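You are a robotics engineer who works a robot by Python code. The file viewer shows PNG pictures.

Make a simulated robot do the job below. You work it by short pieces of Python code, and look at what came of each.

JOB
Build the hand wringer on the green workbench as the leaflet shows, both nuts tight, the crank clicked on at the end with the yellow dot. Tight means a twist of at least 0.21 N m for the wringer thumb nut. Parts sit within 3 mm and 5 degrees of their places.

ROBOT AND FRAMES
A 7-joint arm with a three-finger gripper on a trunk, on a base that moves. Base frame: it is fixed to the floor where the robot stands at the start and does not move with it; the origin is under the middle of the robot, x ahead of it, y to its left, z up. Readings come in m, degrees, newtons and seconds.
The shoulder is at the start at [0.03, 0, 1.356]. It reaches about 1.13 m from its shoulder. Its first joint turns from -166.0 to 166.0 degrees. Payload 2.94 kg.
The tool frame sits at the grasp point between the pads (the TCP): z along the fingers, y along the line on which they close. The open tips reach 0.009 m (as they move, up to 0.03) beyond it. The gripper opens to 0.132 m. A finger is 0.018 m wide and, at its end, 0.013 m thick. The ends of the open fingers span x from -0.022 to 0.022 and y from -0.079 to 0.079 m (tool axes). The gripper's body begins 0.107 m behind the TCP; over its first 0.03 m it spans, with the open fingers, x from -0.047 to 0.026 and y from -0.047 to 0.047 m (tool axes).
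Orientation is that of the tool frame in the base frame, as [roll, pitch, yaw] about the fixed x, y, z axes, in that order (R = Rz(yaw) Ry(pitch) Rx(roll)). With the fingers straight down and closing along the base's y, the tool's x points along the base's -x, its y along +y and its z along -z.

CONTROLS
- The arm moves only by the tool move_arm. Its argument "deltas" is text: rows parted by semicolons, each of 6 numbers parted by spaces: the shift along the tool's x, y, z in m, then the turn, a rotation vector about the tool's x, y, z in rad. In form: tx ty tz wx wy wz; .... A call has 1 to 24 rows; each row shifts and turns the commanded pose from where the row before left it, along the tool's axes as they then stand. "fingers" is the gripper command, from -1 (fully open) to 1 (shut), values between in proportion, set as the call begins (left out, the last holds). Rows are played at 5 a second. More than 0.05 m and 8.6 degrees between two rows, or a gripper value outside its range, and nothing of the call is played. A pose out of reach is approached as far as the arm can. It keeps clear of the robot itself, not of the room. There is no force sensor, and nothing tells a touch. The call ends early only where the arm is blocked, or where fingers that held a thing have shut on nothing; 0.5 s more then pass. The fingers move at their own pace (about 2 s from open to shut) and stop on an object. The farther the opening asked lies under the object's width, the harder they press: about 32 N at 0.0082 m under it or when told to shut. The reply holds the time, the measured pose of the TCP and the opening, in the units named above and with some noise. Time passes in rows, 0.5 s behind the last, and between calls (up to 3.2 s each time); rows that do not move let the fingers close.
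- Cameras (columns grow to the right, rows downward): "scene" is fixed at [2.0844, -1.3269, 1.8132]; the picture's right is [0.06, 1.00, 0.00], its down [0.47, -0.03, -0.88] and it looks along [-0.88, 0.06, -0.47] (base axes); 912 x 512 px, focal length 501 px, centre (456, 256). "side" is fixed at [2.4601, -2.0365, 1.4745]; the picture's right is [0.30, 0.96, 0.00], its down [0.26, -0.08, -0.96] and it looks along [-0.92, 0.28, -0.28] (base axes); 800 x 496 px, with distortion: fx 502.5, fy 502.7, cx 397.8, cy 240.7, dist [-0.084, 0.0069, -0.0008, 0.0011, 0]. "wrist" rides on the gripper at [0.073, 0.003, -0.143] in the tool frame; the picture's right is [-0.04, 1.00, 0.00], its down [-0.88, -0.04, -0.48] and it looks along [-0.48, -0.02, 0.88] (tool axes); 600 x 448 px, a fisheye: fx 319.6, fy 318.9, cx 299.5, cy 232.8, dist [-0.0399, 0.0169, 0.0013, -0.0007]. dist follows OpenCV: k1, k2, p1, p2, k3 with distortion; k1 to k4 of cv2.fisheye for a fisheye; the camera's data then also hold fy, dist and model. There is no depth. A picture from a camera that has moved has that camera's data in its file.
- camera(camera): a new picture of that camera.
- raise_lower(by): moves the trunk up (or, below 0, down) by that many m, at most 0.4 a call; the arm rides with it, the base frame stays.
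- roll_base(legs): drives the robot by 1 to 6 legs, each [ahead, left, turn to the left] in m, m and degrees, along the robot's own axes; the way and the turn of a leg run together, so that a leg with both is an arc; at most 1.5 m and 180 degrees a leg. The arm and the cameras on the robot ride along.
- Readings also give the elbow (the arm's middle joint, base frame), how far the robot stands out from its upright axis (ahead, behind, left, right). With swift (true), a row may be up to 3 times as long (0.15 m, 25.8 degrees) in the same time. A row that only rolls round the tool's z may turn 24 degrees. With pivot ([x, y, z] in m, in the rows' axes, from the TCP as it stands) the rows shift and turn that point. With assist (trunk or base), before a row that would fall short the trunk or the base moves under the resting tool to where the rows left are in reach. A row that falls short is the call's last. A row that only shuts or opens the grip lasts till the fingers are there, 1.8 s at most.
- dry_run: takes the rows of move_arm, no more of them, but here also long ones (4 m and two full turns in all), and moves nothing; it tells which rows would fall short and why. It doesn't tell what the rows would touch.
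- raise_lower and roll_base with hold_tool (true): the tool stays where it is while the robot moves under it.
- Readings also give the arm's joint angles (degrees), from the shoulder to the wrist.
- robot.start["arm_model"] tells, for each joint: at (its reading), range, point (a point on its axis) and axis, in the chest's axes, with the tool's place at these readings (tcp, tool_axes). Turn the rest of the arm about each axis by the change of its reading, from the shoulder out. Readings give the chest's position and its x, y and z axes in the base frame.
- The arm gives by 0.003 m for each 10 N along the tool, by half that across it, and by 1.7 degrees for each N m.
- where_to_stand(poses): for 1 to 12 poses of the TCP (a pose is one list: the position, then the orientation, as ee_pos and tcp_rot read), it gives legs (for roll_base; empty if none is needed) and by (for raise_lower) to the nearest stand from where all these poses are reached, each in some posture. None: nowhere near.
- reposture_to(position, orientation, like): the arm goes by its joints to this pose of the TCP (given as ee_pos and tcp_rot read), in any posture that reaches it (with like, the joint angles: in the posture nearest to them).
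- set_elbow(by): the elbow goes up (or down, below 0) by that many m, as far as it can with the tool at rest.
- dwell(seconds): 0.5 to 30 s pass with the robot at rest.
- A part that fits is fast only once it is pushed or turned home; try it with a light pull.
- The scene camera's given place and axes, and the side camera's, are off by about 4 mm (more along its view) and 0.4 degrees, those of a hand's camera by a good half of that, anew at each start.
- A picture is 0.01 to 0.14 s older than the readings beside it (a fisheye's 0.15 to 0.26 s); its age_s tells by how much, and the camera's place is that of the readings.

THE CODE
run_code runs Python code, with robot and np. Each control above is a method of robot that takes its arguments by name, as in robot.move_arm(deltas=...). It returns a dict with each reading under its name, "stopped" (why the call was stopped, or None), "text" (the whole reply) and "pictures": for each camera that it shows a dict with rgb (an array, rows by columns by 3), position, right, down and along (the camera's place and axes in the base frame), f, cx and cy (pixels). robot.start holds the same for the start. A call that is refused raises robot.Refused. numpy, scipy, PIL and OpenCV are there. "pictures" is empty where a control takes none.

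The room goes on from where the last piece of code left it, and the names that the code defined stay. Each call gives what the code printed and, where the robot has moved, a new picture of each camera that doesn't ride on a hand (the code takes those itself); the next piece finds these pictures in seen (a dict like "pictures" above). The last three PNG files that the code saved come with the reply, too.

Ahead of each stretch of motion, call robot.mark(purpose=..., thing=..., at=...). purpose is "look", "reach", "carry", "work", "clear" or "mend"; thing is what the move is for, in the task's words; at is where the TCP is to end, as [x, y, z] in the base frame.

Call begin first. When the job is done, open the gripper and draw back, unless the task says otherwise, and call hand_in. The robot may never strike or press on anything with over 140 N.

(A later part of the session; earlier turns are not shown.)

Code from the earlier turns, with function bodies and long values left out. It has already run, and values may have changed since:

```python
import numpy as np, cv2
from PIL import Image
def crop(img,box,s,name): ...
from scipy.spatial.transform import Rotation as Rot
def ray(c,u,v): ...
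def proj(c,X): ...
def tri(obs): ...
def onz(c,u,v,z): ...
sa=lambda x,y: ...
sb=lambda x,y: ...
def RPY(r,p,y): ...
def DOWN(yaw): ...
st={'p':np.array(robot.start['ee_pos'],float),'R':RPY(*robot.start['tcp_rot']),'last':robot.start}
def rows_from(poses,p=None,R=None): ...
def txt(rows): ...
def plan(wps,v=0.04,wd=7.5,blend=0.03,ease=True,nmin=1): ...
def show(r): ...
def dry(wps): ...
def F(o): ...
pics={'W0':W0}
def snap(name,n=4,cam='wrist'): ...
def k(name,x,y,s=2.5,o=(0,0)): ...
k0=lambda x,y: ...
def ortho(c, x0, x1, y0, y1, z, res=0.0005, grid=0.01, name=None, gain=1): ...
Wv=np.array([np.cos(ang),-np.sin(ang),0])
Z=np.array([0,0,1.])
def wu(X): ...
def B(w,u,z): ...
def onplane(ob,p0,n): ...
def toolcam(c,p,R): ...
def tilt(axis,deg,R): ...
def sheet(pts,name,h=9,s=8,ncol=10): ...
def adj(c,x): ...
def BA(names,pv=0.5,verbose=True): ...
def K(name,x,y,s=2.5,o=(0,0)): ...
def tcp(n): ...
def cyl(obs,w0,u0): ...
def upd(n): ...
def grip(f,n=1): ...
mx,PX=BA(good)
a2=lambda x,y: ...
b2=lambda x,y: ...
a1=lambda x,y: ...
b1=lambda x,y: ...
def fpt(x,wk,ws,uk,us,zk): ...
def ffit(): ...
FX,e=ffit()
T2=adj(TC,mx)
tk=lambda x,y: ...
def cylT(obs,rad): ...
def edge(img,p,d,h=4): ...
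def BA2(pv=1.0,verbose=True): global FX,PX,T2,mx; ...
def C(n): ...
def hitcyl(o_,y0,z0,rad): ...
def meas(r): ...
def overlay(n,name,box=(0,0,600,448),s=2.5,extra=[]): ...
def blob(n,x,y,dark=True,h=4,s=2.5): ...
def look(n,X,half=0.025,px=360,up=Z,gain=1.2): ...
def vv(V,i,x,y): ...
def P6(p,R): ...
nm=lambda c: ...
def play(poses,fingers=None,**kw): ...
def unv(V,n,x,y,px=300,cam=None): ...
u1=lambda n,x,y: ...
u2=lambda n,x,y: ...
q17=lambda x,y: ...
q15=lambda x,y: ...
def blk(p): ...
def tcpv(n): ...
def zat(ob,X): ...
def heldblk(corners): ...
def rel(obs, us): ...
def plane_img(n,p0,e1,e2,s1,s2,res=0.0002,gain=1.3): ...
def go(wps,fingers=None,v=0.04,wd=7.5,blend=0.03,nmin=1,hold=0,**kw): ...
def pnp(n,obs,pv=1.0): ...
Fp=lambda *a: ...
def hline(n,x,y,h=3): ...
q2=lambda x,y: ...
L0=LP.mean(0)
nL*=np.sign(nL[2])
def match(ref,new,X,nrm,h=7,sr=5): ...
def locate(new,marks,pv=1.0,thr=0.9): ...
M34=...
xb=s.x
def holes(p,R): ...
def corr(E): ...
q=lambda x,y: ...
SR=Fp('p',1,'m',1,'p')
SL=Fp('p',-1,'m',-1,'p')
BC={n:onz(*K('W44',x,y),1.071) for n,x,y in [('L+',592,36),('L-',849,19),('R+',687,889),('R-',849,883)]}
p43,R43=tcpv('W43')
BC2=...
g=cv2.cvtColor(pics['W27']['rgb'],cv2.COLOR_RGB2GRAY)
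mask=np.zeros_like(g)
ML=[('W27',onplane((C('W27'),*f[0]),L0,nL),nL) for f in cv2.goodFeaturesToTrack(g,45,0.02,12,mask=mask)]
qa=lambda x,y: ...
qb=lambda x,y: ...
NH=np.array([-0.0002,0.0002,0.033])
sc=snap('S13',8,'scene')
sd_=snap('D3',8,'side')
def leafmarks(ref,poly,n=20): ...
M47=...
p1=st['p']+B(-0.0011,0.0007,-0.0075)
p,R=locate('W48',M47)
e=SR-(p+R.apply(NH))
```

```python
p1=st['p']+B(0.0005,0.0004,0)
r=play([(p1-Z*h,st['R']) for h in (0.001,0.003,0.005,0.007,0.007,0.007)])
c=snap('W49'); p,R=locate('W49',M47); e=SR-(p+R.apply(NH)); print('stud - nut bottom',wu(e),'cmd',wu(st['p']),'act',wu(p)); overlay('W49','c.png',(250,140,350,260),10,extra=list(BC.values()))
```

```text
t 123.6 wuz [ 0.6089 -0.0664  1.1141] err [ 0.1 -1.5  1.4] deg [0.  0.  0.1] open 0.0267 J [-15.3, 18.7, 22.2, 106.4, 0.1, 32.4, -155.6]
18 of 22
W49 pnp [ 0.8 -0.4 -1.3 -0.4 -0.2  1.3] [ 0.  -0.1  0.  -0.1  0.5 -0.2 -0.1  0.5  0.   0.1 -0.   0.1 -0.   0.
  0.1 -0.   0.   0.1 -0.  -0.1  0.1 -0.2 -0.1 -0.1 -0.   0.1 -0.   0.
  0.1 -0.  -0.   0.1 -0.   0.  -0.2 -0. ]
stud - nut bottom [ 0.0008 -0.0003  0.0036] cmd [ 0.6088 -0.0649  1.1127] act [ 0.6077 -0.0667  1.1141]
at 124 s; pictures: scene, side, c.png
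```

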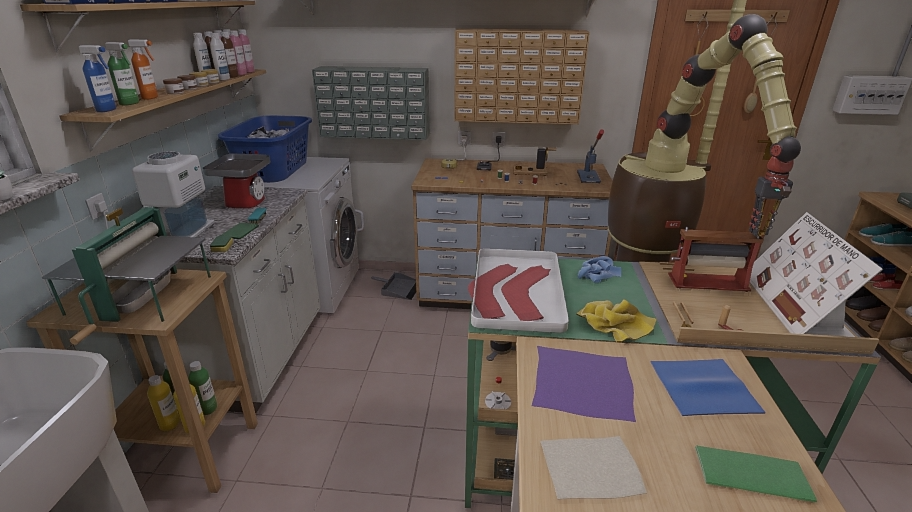

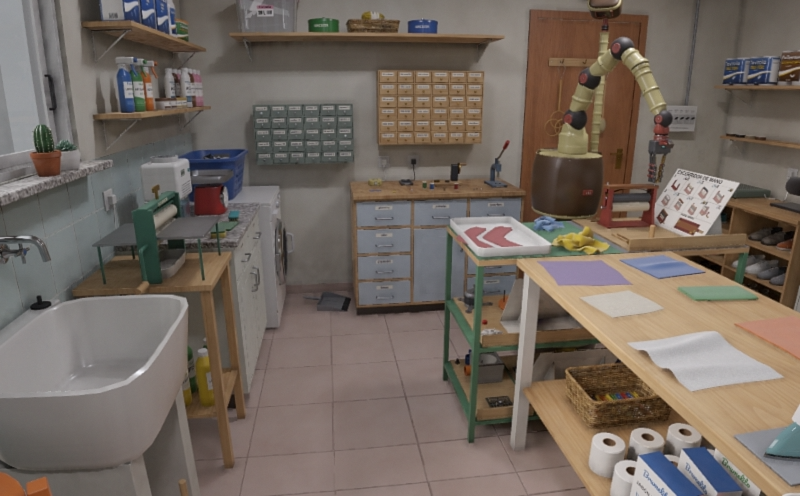

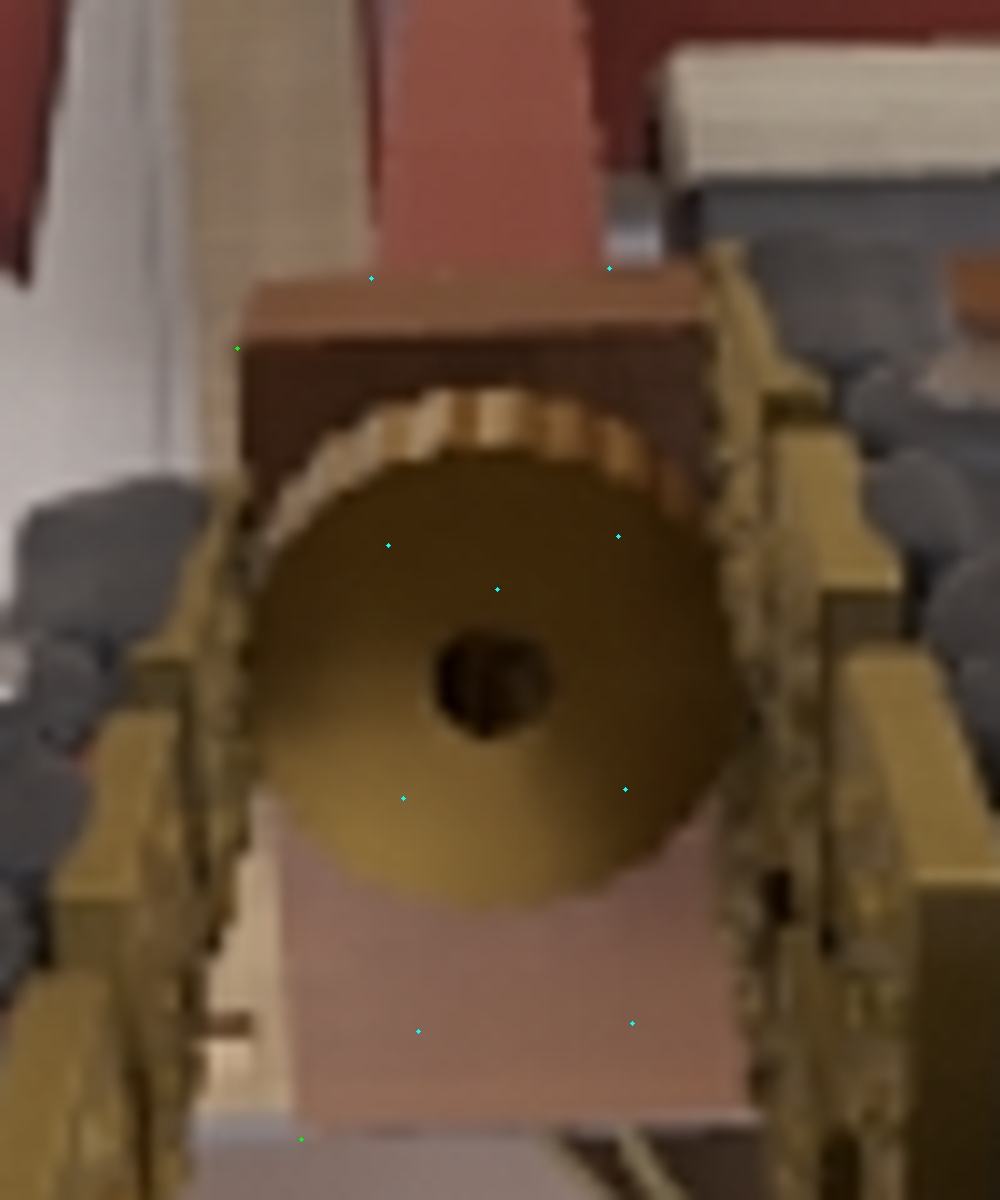

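```python
p1=st['p']+B(0.0003,0,0)
r=play([(p1-Z*h,st['R']) for h in (0.002,0.004,0.004,0.004)])
c=snap('W50'); p,R=locate('W50',M47); e=SR-(p+R.apply(NH)); print('stud - nut bottom',wu(e),'cmd',wu(st['p']),'act',wu(p)); overlay('W50','c.png',(250,140,350,260),10,extra=list(BC.values()))
```

```text
t 124.5 wuz [ 0.6083 -0.0647  1.1097] err [-0.8  0.2  1. ] deg [0.  0.  0.1] open 0.0267 J [-15.4, 19.1, 22.4, 106.3, 0.1, 31.9, -155.6]
18 of 22
W50 pnp [0.8 0.1 0.9 1.3 1.9 3.9] [ 0.1 -0.1  0.1 -0.1  0.4 -0.2 -0.1 -0.  -0.1  0.2  0.   0.1  0.1  0.1
 -0.1 -0.   0.1  0.1  0.1 -0.1 -0.2 -0.1 -0.1  0.1 -0.1 -0.  -0.   0.2
  0.1  0.  -0.  -0.   0.   0.1 -0.1 -0.1]
stud - nut bottom [0.0003 0.0001 0.008 ] cmd [ 0.6091 -0.0649  1.1087] act [ 0.6083 -0.067   1.1098]
at 125 s; pictures: scene, side, c.png
```

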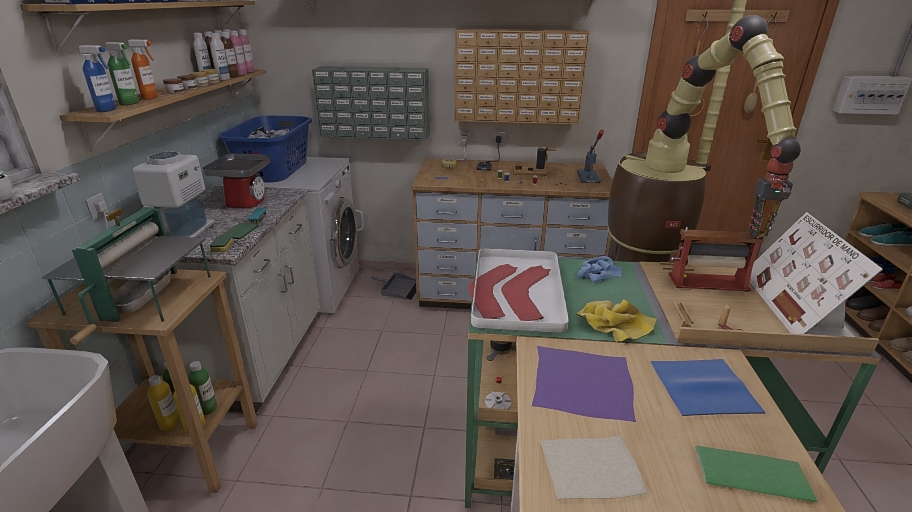

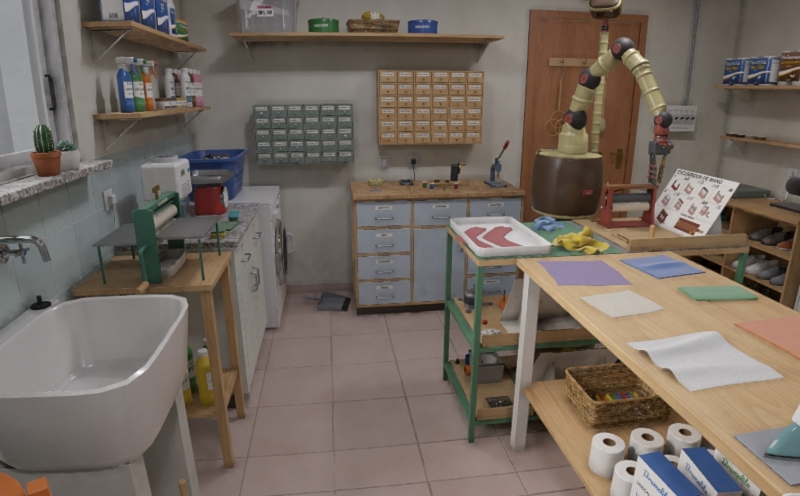

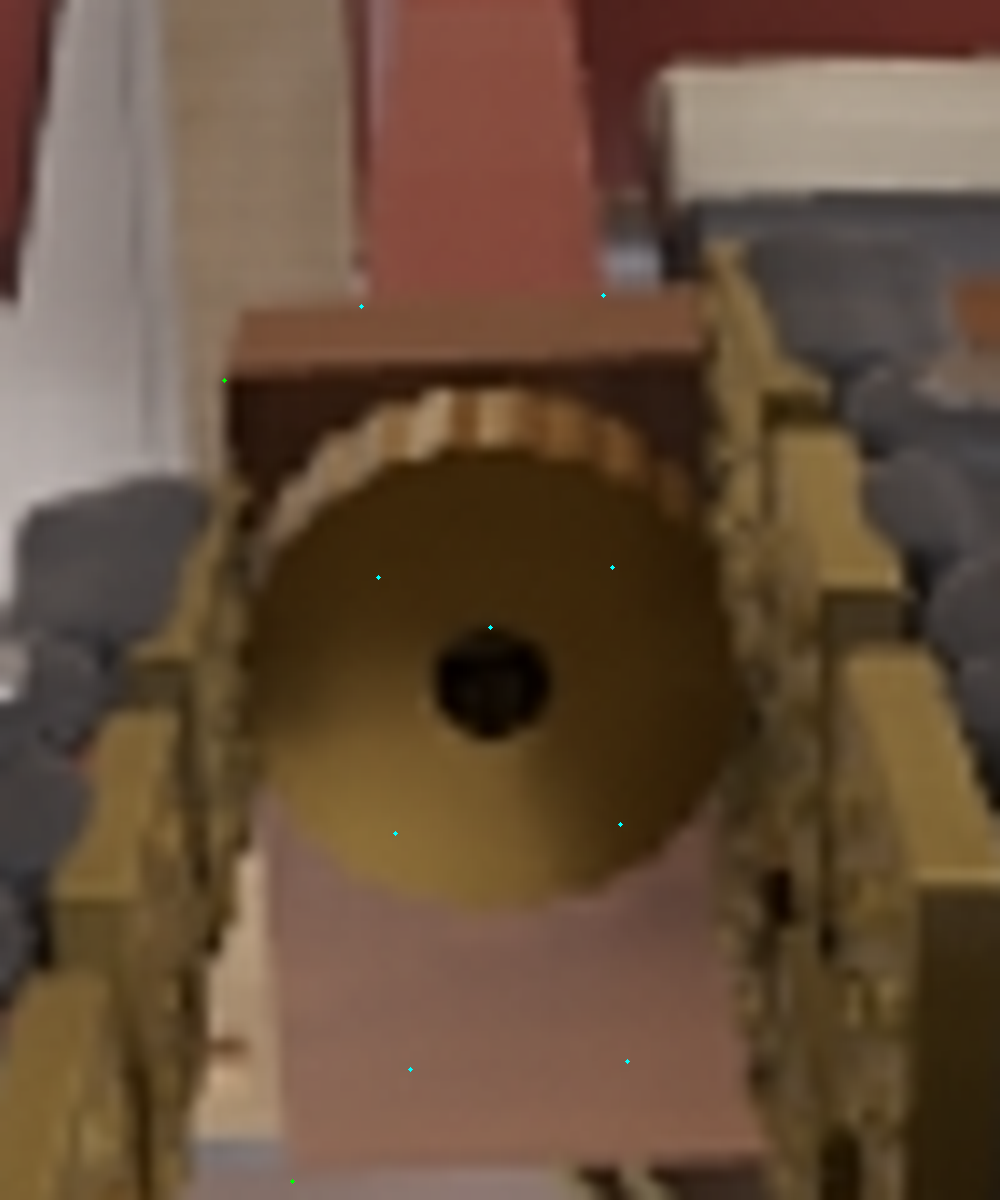

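```python
p1=st['p'].copy()
r=play([(p1-Z*h,st['R']) for h in (0.002,0.004,0.005,0.005,0.005)])
c=snap('W51'); p,R=locate('W51',M47); e=SR-(p+R.apply(NH)); print('stud - nut bottom',wu(e),'cmd',wu(st['p']),'act',wu(p)); overlay('W51','c.png',(250,140,350,260),10,extra=list(BC.values()))
```

```text
t 125.6 wuz [ 0.6074 -0.0655  1.1076] err [-1.7 -0.6  3.9] deg [0.  0.  0.1] open 0.0267 J [-15.3, 19.5, 22.5, 106.0, 0.1, 31.8, -155.6]
17 of 22
W51 pnp [ 0.1 -0.8 -0.4  1.2 -2.   1.1] [ 0.1 -0.1  0.1 -0.1 -0.1 -0.2 -0.   0.1 -0.1  0.1  0.   0.   0.2  0.1
 -0.   0.1 -0.1  0.1 -0.  -0.1  0.  -0.1 -0.1  0.1 -0.1  0.  -0.  -0.
  0.1  0.  -0.   0.1 -0.  -0. ]
stud - nut bottom [0.0004 0.0001 0.0101] cmd [ 0.6091 -0.0649  1.1037] act [ 0.6082 -0.0671  1.1076]
at 126 s; pictures: scene, side, c.png
```

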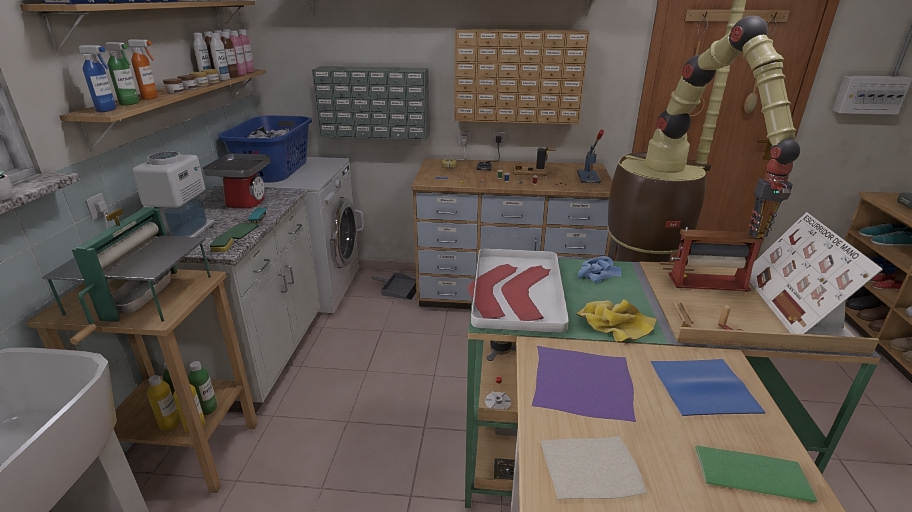

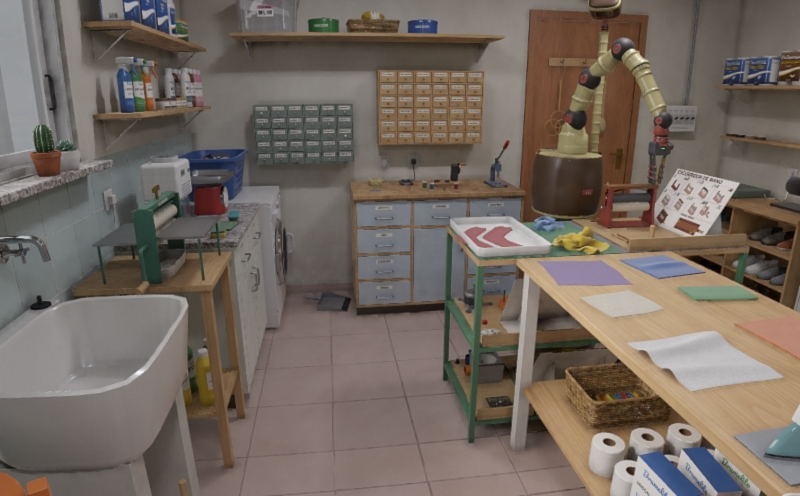

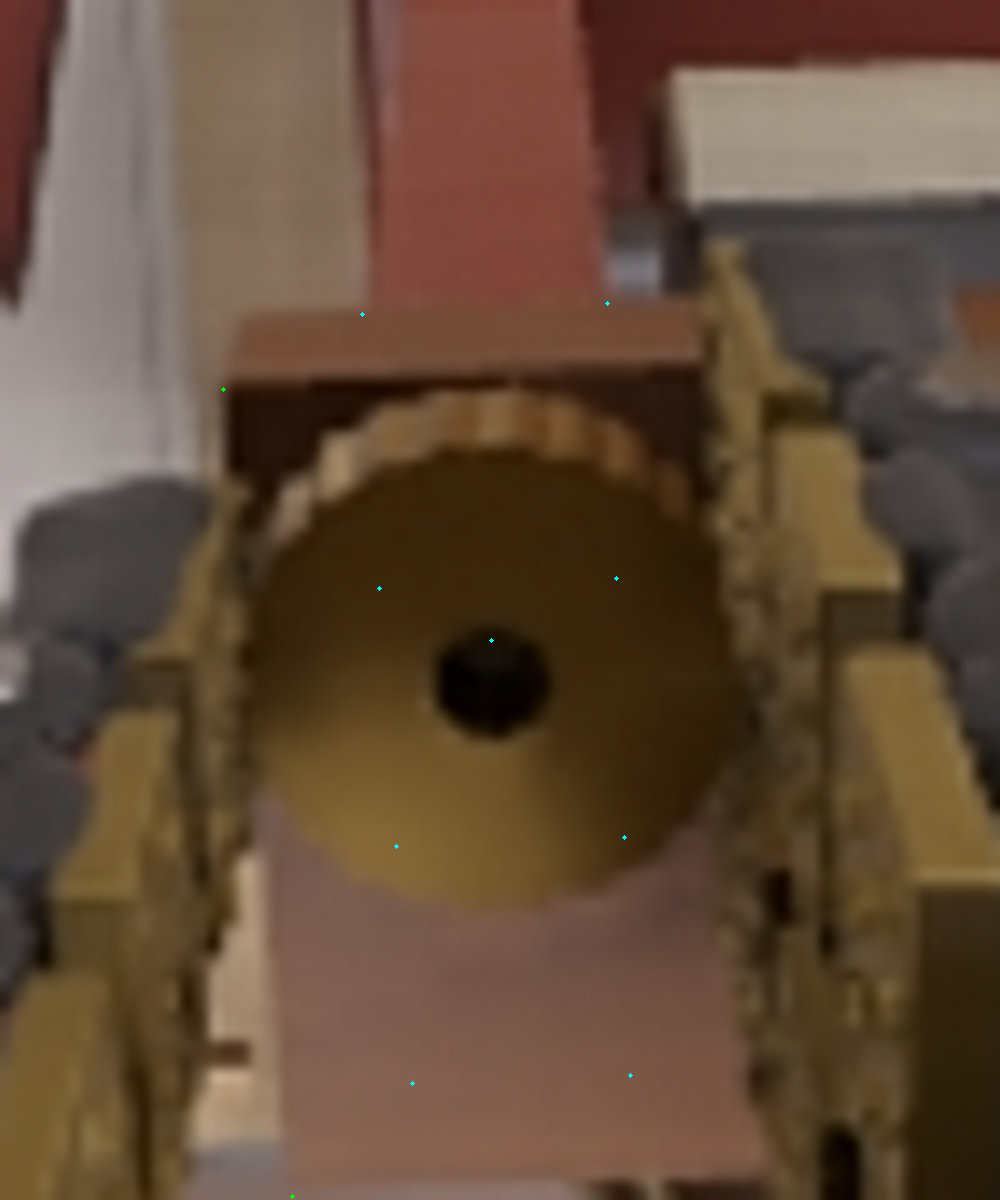

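```python
def rollposes(deg,step=23.9,R0=None,p0=None):
    R0=st['R'] if R0 is None else R0; p0=st['p'] if p0 is None else p0
    n=int(np.ceil(abs(deg)/step+1.0)); w_=np.ones(n); w_[0]=w_[-1]=.5; a=np.cumsum(w_)/w_.sum()*deg
    return [(p0,R0*Rot.from_rotvec([0,0,np.radians(x)])) for x in a]
robot.mark(purpose='work',thing='first wringer thumb nut',at=list(SR+0.0193*Z))
ps=rollposes(315)
r=play(ps+[ps[-1]],fingers=F(0.022))
c=snap('W52'); p,R=tcp('W52'); print(wu(p),np.degrees((st['R'].inv()*R).as_rotvec())); overlay('W52','a.png',extra=list(BC.values())); overlay('W52','c.png',(250,140,350,260),10,extra=list(BC.values()))
```

```text
t 129.0 wuz [ 0.6089 -0.0662  1.1055] err [-0.3 -1.3  1.8] deg [-0.07  0.21  0.3 ] open 0.0267 J [-15.2, 17.9, 25.6, 103.9, 0.1, 32.6, 159.1]
[ 0.6089 -0.0671  1.1062] [ 0.03229764 -0.16759426 -0.23417924]
at 129 s; pictures: scene, side, a.png, c.png
```

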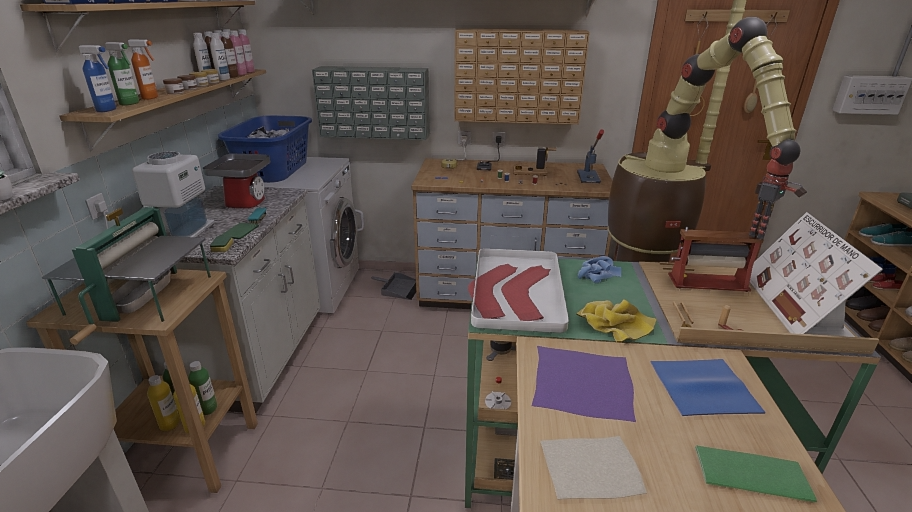

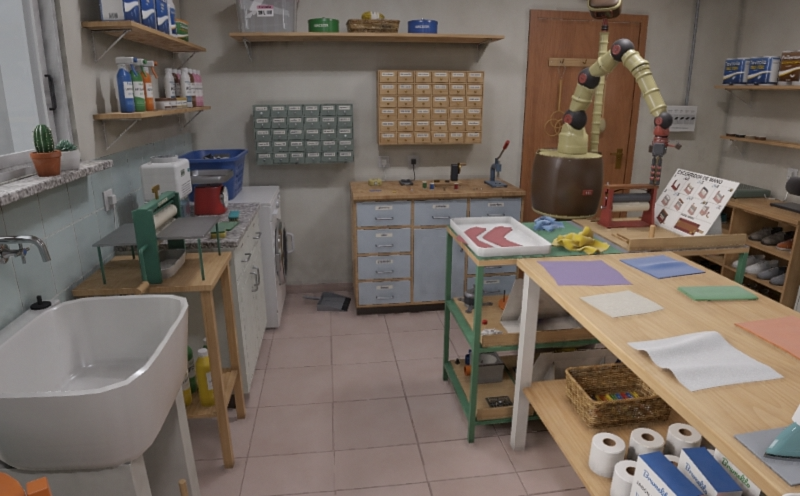

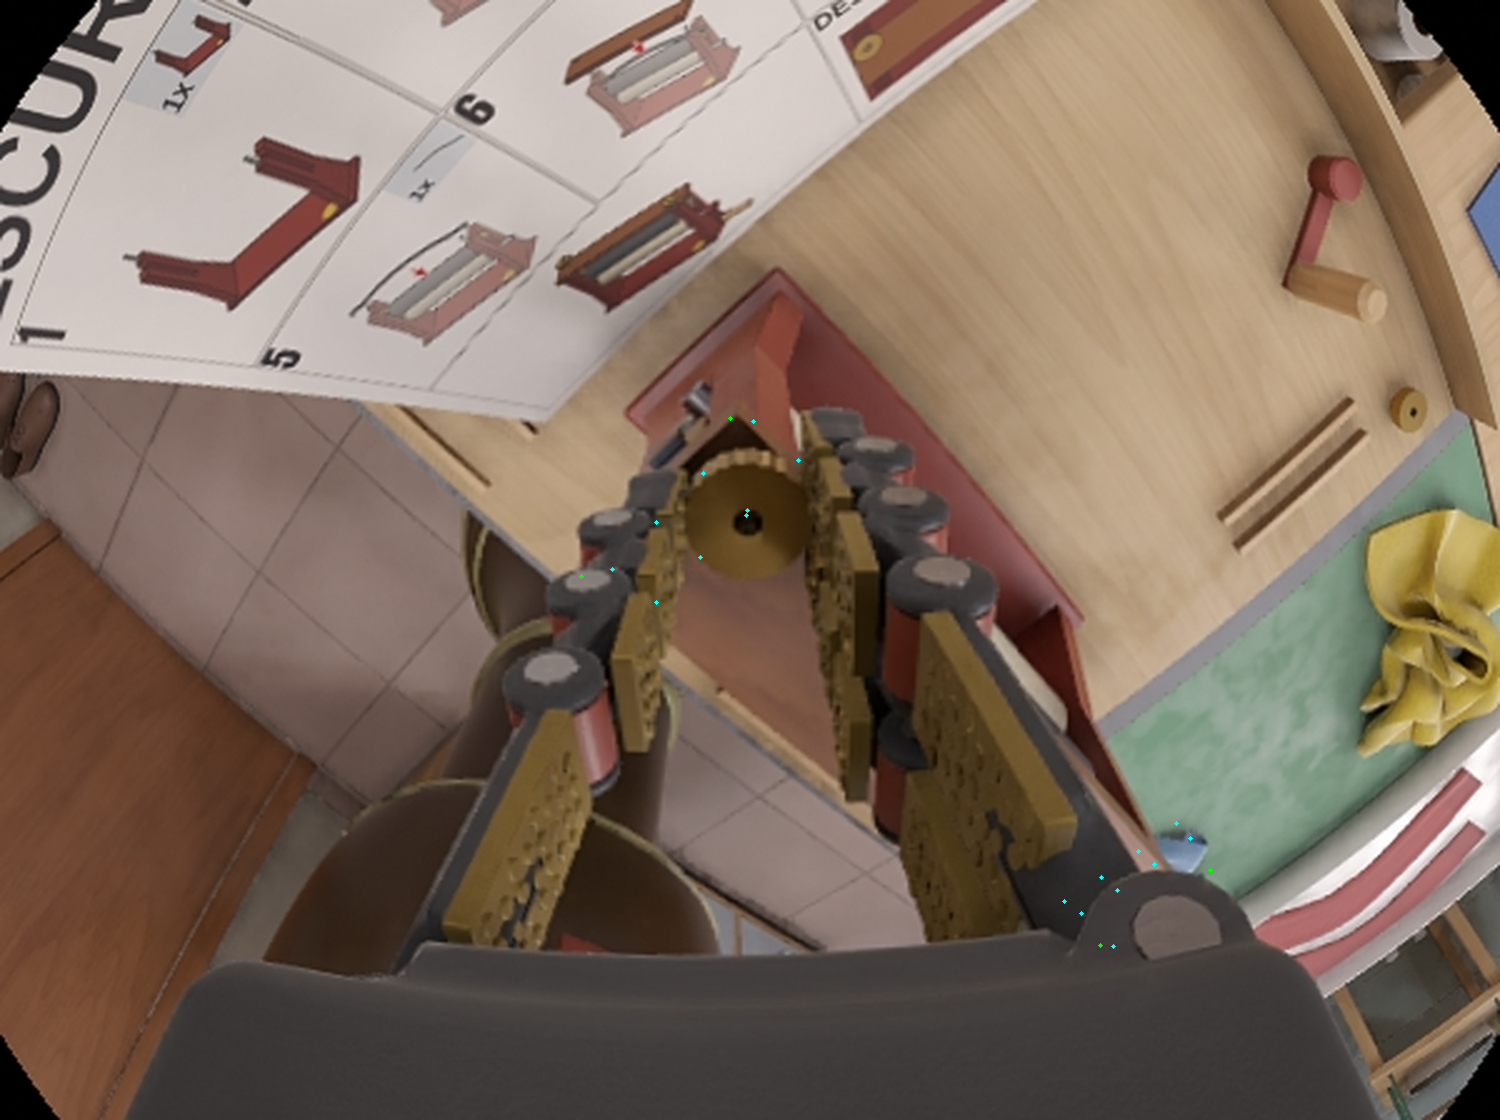

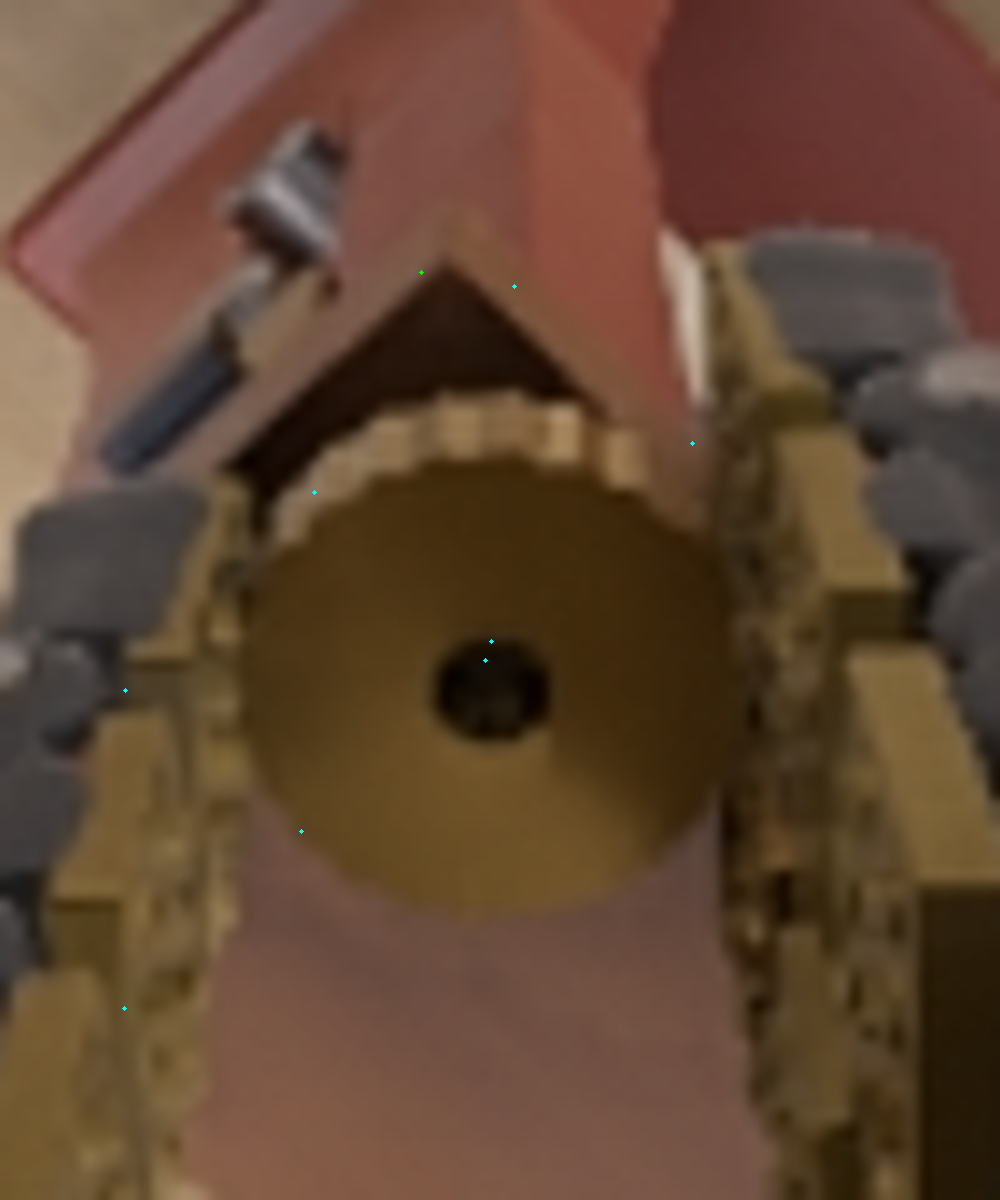

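```python
q=lambda x,y:k('W52',x,y)
p,R=pnp('W52',[(PX['nutpic'],q(868,47)),(PX['dot1'],q(329,211)),(PX['dot5'],q(522,256)),(PX['nut2'],blob('W52',1414,412,h=3)),(PX['hub'],q(1348,182)),(PX['6'],q(475,110)),(PX['5'],q(280,358))],2)
print(wu(p),np.degrees((st['R'].inv()*R).as_rotvec()))
for n,X,x,y in [('RH',PX['baseRH'],778,269),('RL',PX['baseRL'],626,413),('LH',PX['baseLH'],1083,617),('bar',BC['R+'],737,416)]: print(n,wu(onz(*K('W52',x,y),X[2])-X))
```

```text
W52 pnp [ -4.   -1.3  -0.1  -5.6  26.  -56.9] [ 0.4  0.1  0.   0.1 -4.6  6.3  0.2  0.1 -0.4 -0.3 -0.2 -0.3  0.9 -0.2]
[ 0.6091 -0.0667  1.106 ] [ 0.29105212 -0.4785375  -3.81037069]
RH [-0.0023  0.0004  0.    ]
RL [-0.0006 -0.0002  0.    ]
LH [-0.0008  0.0005  0.    ]
bar [ 0.0006  0.0003 -0.    ]
at 129 s; pictures: none, as the robot has not moved
```

```python
def stroke(name,deg=315,sq=0.022,up=0.0012,down=0.0015,back=None):
    back=deg if back is None else back
    R1=st['R']*Rot.from_rotvec([0,0,-np.radians(8)]); p1=st['p']+up*Z
    r=play([(st['p'],st['R']),(p1,R1)]+rollposes(-(back-8),R0=R1,p0=p1),fingers=F(0.038))
    r=grip(F(sq)); c=snap(name+'a'); z0=(r['ee_pos'][2]+tcp(name+'a')[0][2])/2; j0=r['joint angles'][6]
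    print('twist',np.degrees((st['R'].inv()*tcp(name+'a')[1]).as_rotvec()).round(2))
    assert 0.025<r['opening']<0.029
    R1=st['R']*Rot.from_rotvec([0,0,np.radians(8)]); p1=st['p']-down*Z
    ps=[(p1,R1)]+rollposes(deg-8,R0=R1,p0=p1); r=play(ps+[ps[-1]]*2)
    c=snap(name+'b'); z1=(r['ee_pos'][2]+tcp(name+'b')[0][2])/2
    print('z',round(z0,4),round(z1,4),'J7 turned',r['joint angles'][6]-j0,'twist',np.degrees((st['R'].inv()*tcp(name+'b')[1]).as_rotvec()).round(2))
    crop(np.hstack([pics[name+x]['rgb'][150:250,255:345] for x in 'ab']),(0,0,180,100),8,'a.png'); return r
r=stroke('W53')
p,R=locate('W53a',M47); print(wu(p)); h=blob('W53a',748,521,h=9); print('nut top',wu(onplane((C('W53a'),*h[1:]),SR,Wv)))
h=blob('W51',748,521,h=9); print('nut top before',wu(onplane((C('W51'),*h[1:]),SR,Wv)))
```

```text
t 133.1 wuz [ 0.6082 -0.0663  1.1051] err [-1.  -1.4  0.2] deg [-0.1 -0.   0.3] open 0.038 J [-15.3, 16.4, 28.2, 102.7, -0.2, 32.6, -155.5]
t 134.6 wuz [ 0.6083 -0.0659  1.105 ] err [-0.8 -1.   0.1] deg [-0.1  0.1  0.2] open 0.0267 J [-15.2, 16.4, 28.1, 102.6, 0.3, 32.8, -156.0]
twist [-0.01 -0.15 -0.18]
t 138.1 wuz [ 0.6094 -0.0679  1.1057] err [ 0.2 -2.9  2.3] deg [-0.21  0.21 -0.2 ] open 0.0267 J [-15.4, 15.4, 30.3, 101.0, -0.3, 33.3, 159.8]
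z 1.1049 1.1052 J7 turned 315.8 twist [-0.08 -0.29  0.07]
17 of 22
W53a pnp [ 0.7  0.8 -0.4 -0.8  0.6  1.3] [ 0.1 -0.1  0.1 -0.1 -0.1  0.  -0.1 -0.1  0.2  0.3 -0.   0.1  0.   0.
 -0.1  0.  -0.1  0.1  0.  -0.1 -0.  -0.1 -0.   0.  -0.1  0.1  0.1  0.
 -0.   0.1  0.   0.1 -0.  -0.1]
[ 0.6076 -0.067   1.1057]
nut top [ 0.6084 -0.0673  1.0896]
nut top before [ 0.6084 -0.0674  1.0906]
at 138 s; pictures: scene, side, a.png
```

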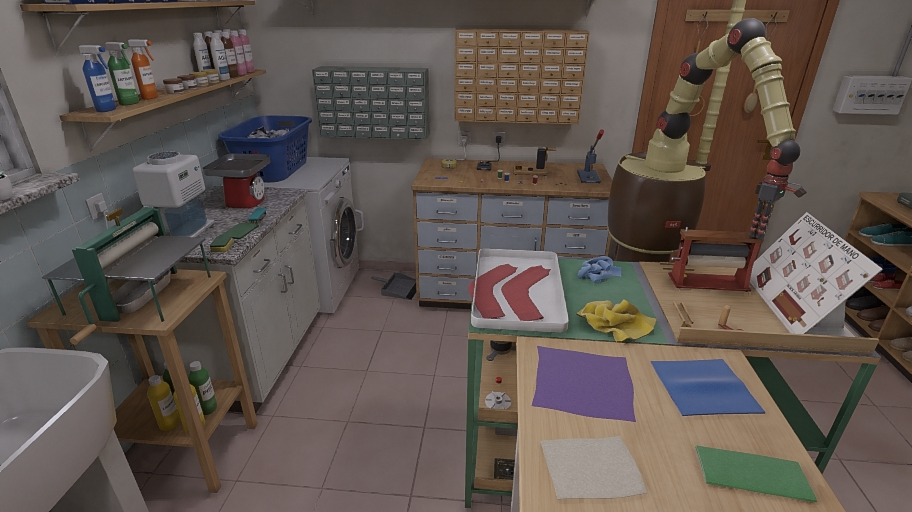

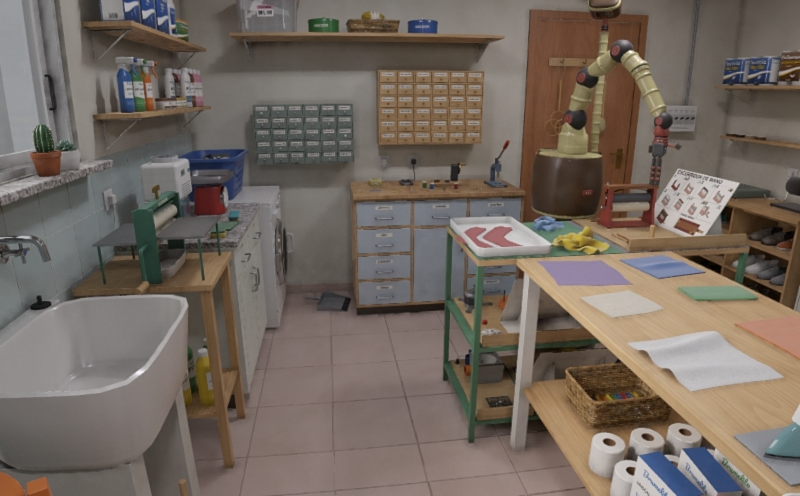

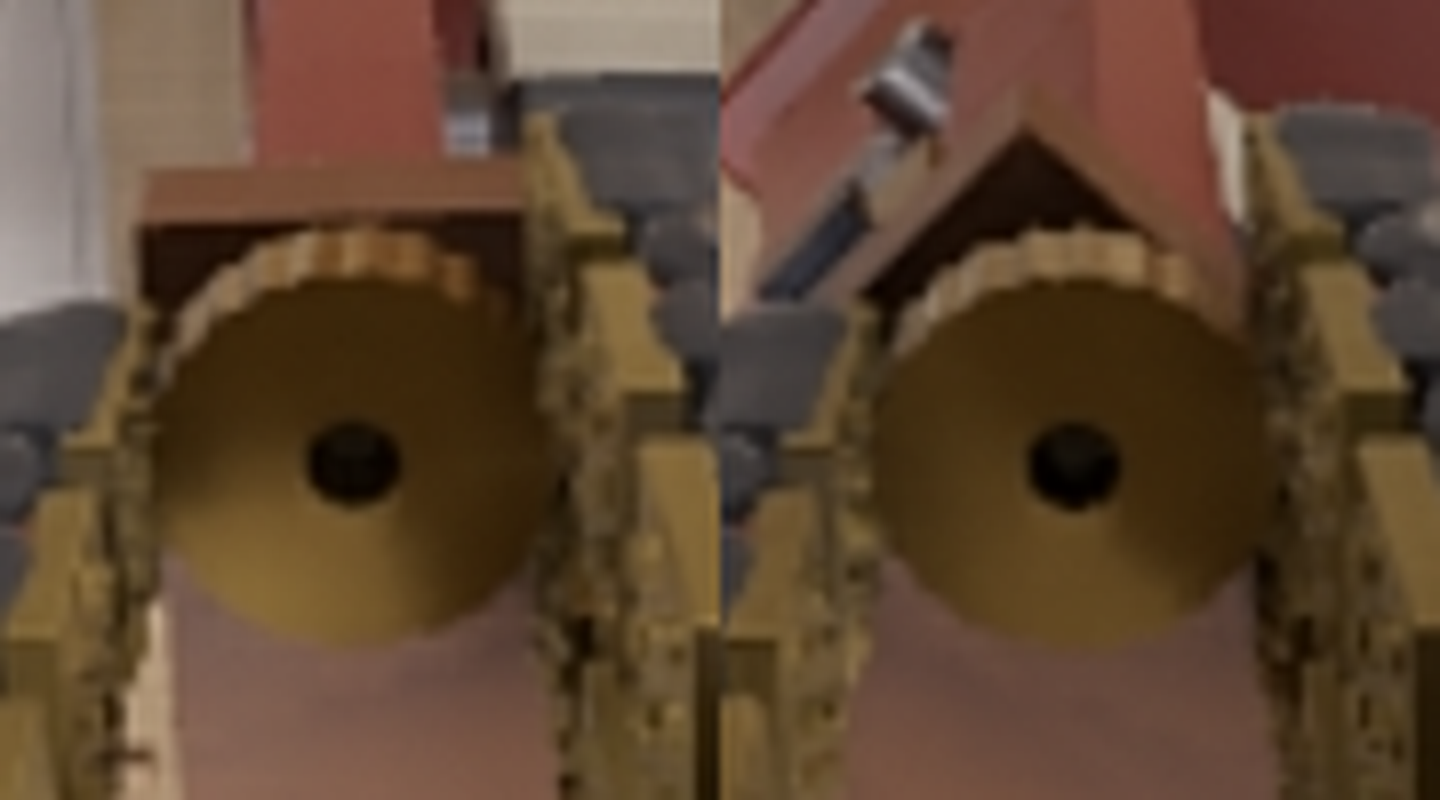

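```python
M53=[('W52',PX[n],nL) for n in ['nutpic','dot1','6','5']]+[('W52',PX[n],Z) for n in ['nut2','hub','baseRL','baseLH']]+[('W52',BC['R+'],Z)]*2+leafmarks('W52',[[100,60],[800,40],[720,220],[500,370],[60,330]],10)
p0,R0=locate('W53b',M53); print(wu(p0),np.degrees((st['R'].inv()*R0).as_rotvec()))
def nuttop(n,Sx):
    h=blob(n,748,521,h=9); o,d=ray(C(n),*h[1:]); t=((Sx-o)[:2]@d[:2])/(d[:2]@d[:2]); return wu(o+t*d),np.round(h[1:],2)
for n in ['W51','W52','W53a','W53b']: print(n,nuttop(n,SR))
p1=st['p'].copy()
r=play([(p1+Z*h,st['R']) for h in (0.002,0.004,0.004,0.004)])
c=snap('W54'); p,R=locate('W54',M53); print('rise mm',(p-p0)[2]*1000,nuttop('W54',SR))
```

```text
20 of 20
W53b pnp [ -0.5  -1.9  -0.7  -5.3   4.5 -14.6] [-0.1 -0.   0.  -0.  -0.   0.1 -0.   0.1  0.1 -0.   0.   0.  -0.  -0.
  0.1  0.1  0.  -0.2  0.  -0.2  0.1 -0.   0.1  0.1 -0.   0.  -0.1  0.1
  0.  -0.1  0.   0.1 -0.  -0.  -0.1 -0.  -0.   0.1  0.   0. ]
[ 0.6086 -0.0671  1.1047] [ 0.10283998 -0.59262931 -0.78451867]
W51 (array([ 0.6084, -0.0674,  1.0906]), array([298.86, 207.72]))
W52 (array([ 0.6087, -0.0675,  1.0878]), array([298.91, 208.33]))
W53a (array([ 0.6084, -0.0673,  1.0896]), array([298.83, 207.34]))
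W53b (array([ 0.6086, -0.0674,  1.0873]), array([298.85, 207.84]))
t 139.0 wuz [ 0.6094 -0.0679  1.1057] err [ 0.2 -2.9 -1.7] deg [-0.42  0.28  0.  ] open 0.0267 J [-15.4, 15.2, 30.3, 101.3, -0.3, 33.2, 160.0]
20 of 20
W54 pnp [ 0.4 -2.2 -0.6 -7.  -1.6 -3.2] [ 0.1  0.   0.1 -0.  -0.1 -0.   0.  -0.  -0.   0.  -0.1 -0.2 -0.1  0.2
  0.1  0.1  0.  -0.   0.  -0.  -0.1  0.   0.   0.1  0.2 -0.1  0.1  0.
 -0.  -0.   0.  -0.  -0.1 -0.1 -0.1  0.  -0.   0.  -0.1  0. ]
rise mm -0.030656091975389543 (array([ 0.6086, -0.0673,  1.0874]), array([298.79, 207.92]))
at 139 s; pictures: scene, side
```

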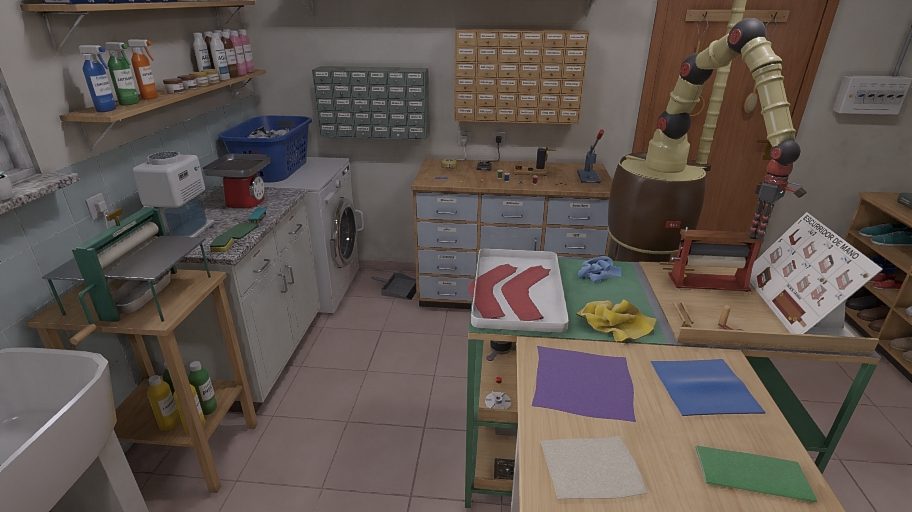

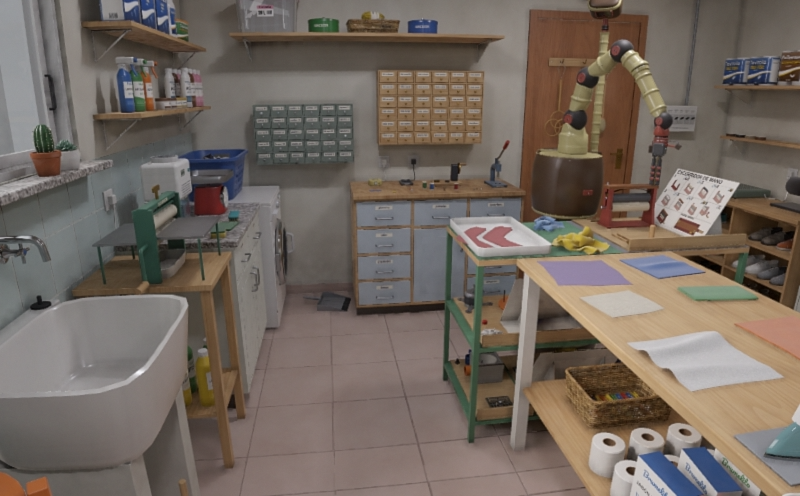

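```python
def rim(n,zt=0.018):
    h=blob(n,748,521,h=9); c0=onz(T2,*h[1:],zt); a=np.radians(np.arange(-180,180,0.25)); rr=np.arange(0.011,0.0175,0.0001)
    X=c0+np.stack([np.outer(rr,np.cos(a)),np.outer(rr,np.sin(a)),np.zeros((len(rr),len(a)))],-1); uv=proj(T2,X.reshape(-1,3)).astype(np.float32)
    im=cv2.remap(pics[n]['rgb'],uv[:,0].reshape(len(rr),-1),uv[:,1].reshape(len(rr),-1),cv2.INTER_CUBIC); im=np.roll(im,-360,1)
    im=np.clip(im*1.6,0,255).astype(np.uint8); cv2.putText(im,n,(4,14),0,.5,(0,255,255),1); return im
r=stroke('W55',up=-0.003,down=0.001)
locate('W55a',M47); locate('W55b',M53)
for n in ['W55a','W55b']: print(n,nuttop(n,SR),wu(tcpv(n)[0]))
Image.fromarray(np.vstack([rim(n) for n in ['W51','W52','W53a','W53b','W55a','W55b']])).resize((1440,780)).save('b.png')
```

```text
t 143.3 wuz [ 0.6099 -0.068   1.1059] err [ 0.7 -3.1  1.5] deg [0.1 0.2 0.3] open 0.0379 J [-15.1, 14.6, 31.6, 100.3, 0.3, 33.3, -156.2]
t 144.9 wuz [ 0.6095 -0.0673  1.1058] err [ 0.3 -2.4  1.4] deg [-0.1  0.1  0.1] open 0.0268 J [-15.3, 14.6, 31.6, 100.3, 0.0, 33.3, -155.6]
twist [-0.17 -0.06 -0.17]
t 148.4 wuz [ 0.6087 -0.0662  1.1033] err [-0.5 -1.3 -0.1] deg [-0.49  0.21 -0.2 ] open 0.0268 J [-15.5, 15.3, 30.8, 100.7, -0.5, 33.3, 160.3]
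z 1.1051 1.1041 J7 turned 315.9 twist [-0.28 -0.4   0.11]
17 of 22
W55a pnp [-0.5  1.  -0.2  3.1 -1.8  0. ] [-0.  -0.1 -0.  -0.1  0.1 -0.2 -0.1 -0.2  0.1  0.2 -0.1  0.1  0.   0.1
 -0.  -0.1  0.   0.1  0.  -0.1 -0.1 -0.1 -0.1  0.1 -0.1  0.   0.1  0.1
 -0.   0.1  0.   0.1  0.1 -0.1]
20 of 20
W55b pnp [ 1.1 -1.8  0.4 -2.7 -0.5 -8.4] [-0.  -0.   0.  -0.  -0.   0.1 -0.  -0.  -0.  -0.1 -0.1 -0.1 -0.1  0.
  0.   0.2  0.1 -0.   0.1 -0.  -0.   0.1  0.   0.   0.  -0.1  0.   0.1
  0.  -0.  -0.  -0.   0.   0.   0.  -0.  -0.   0.  -0.1 -0. ]
W55a (array([ 0.6084, -0.0674,  1.091 ]), array([298.99, 209.34])) [ 0.6077 -0.067   1.1048]
W55b (array([ 0.6088, -0.0676,  1.0885]), array([299.  , 209.87])) [ 0.6089 -0.067   1.1039]
at 148 s; pictures: scene, side, a.png, b.png
```

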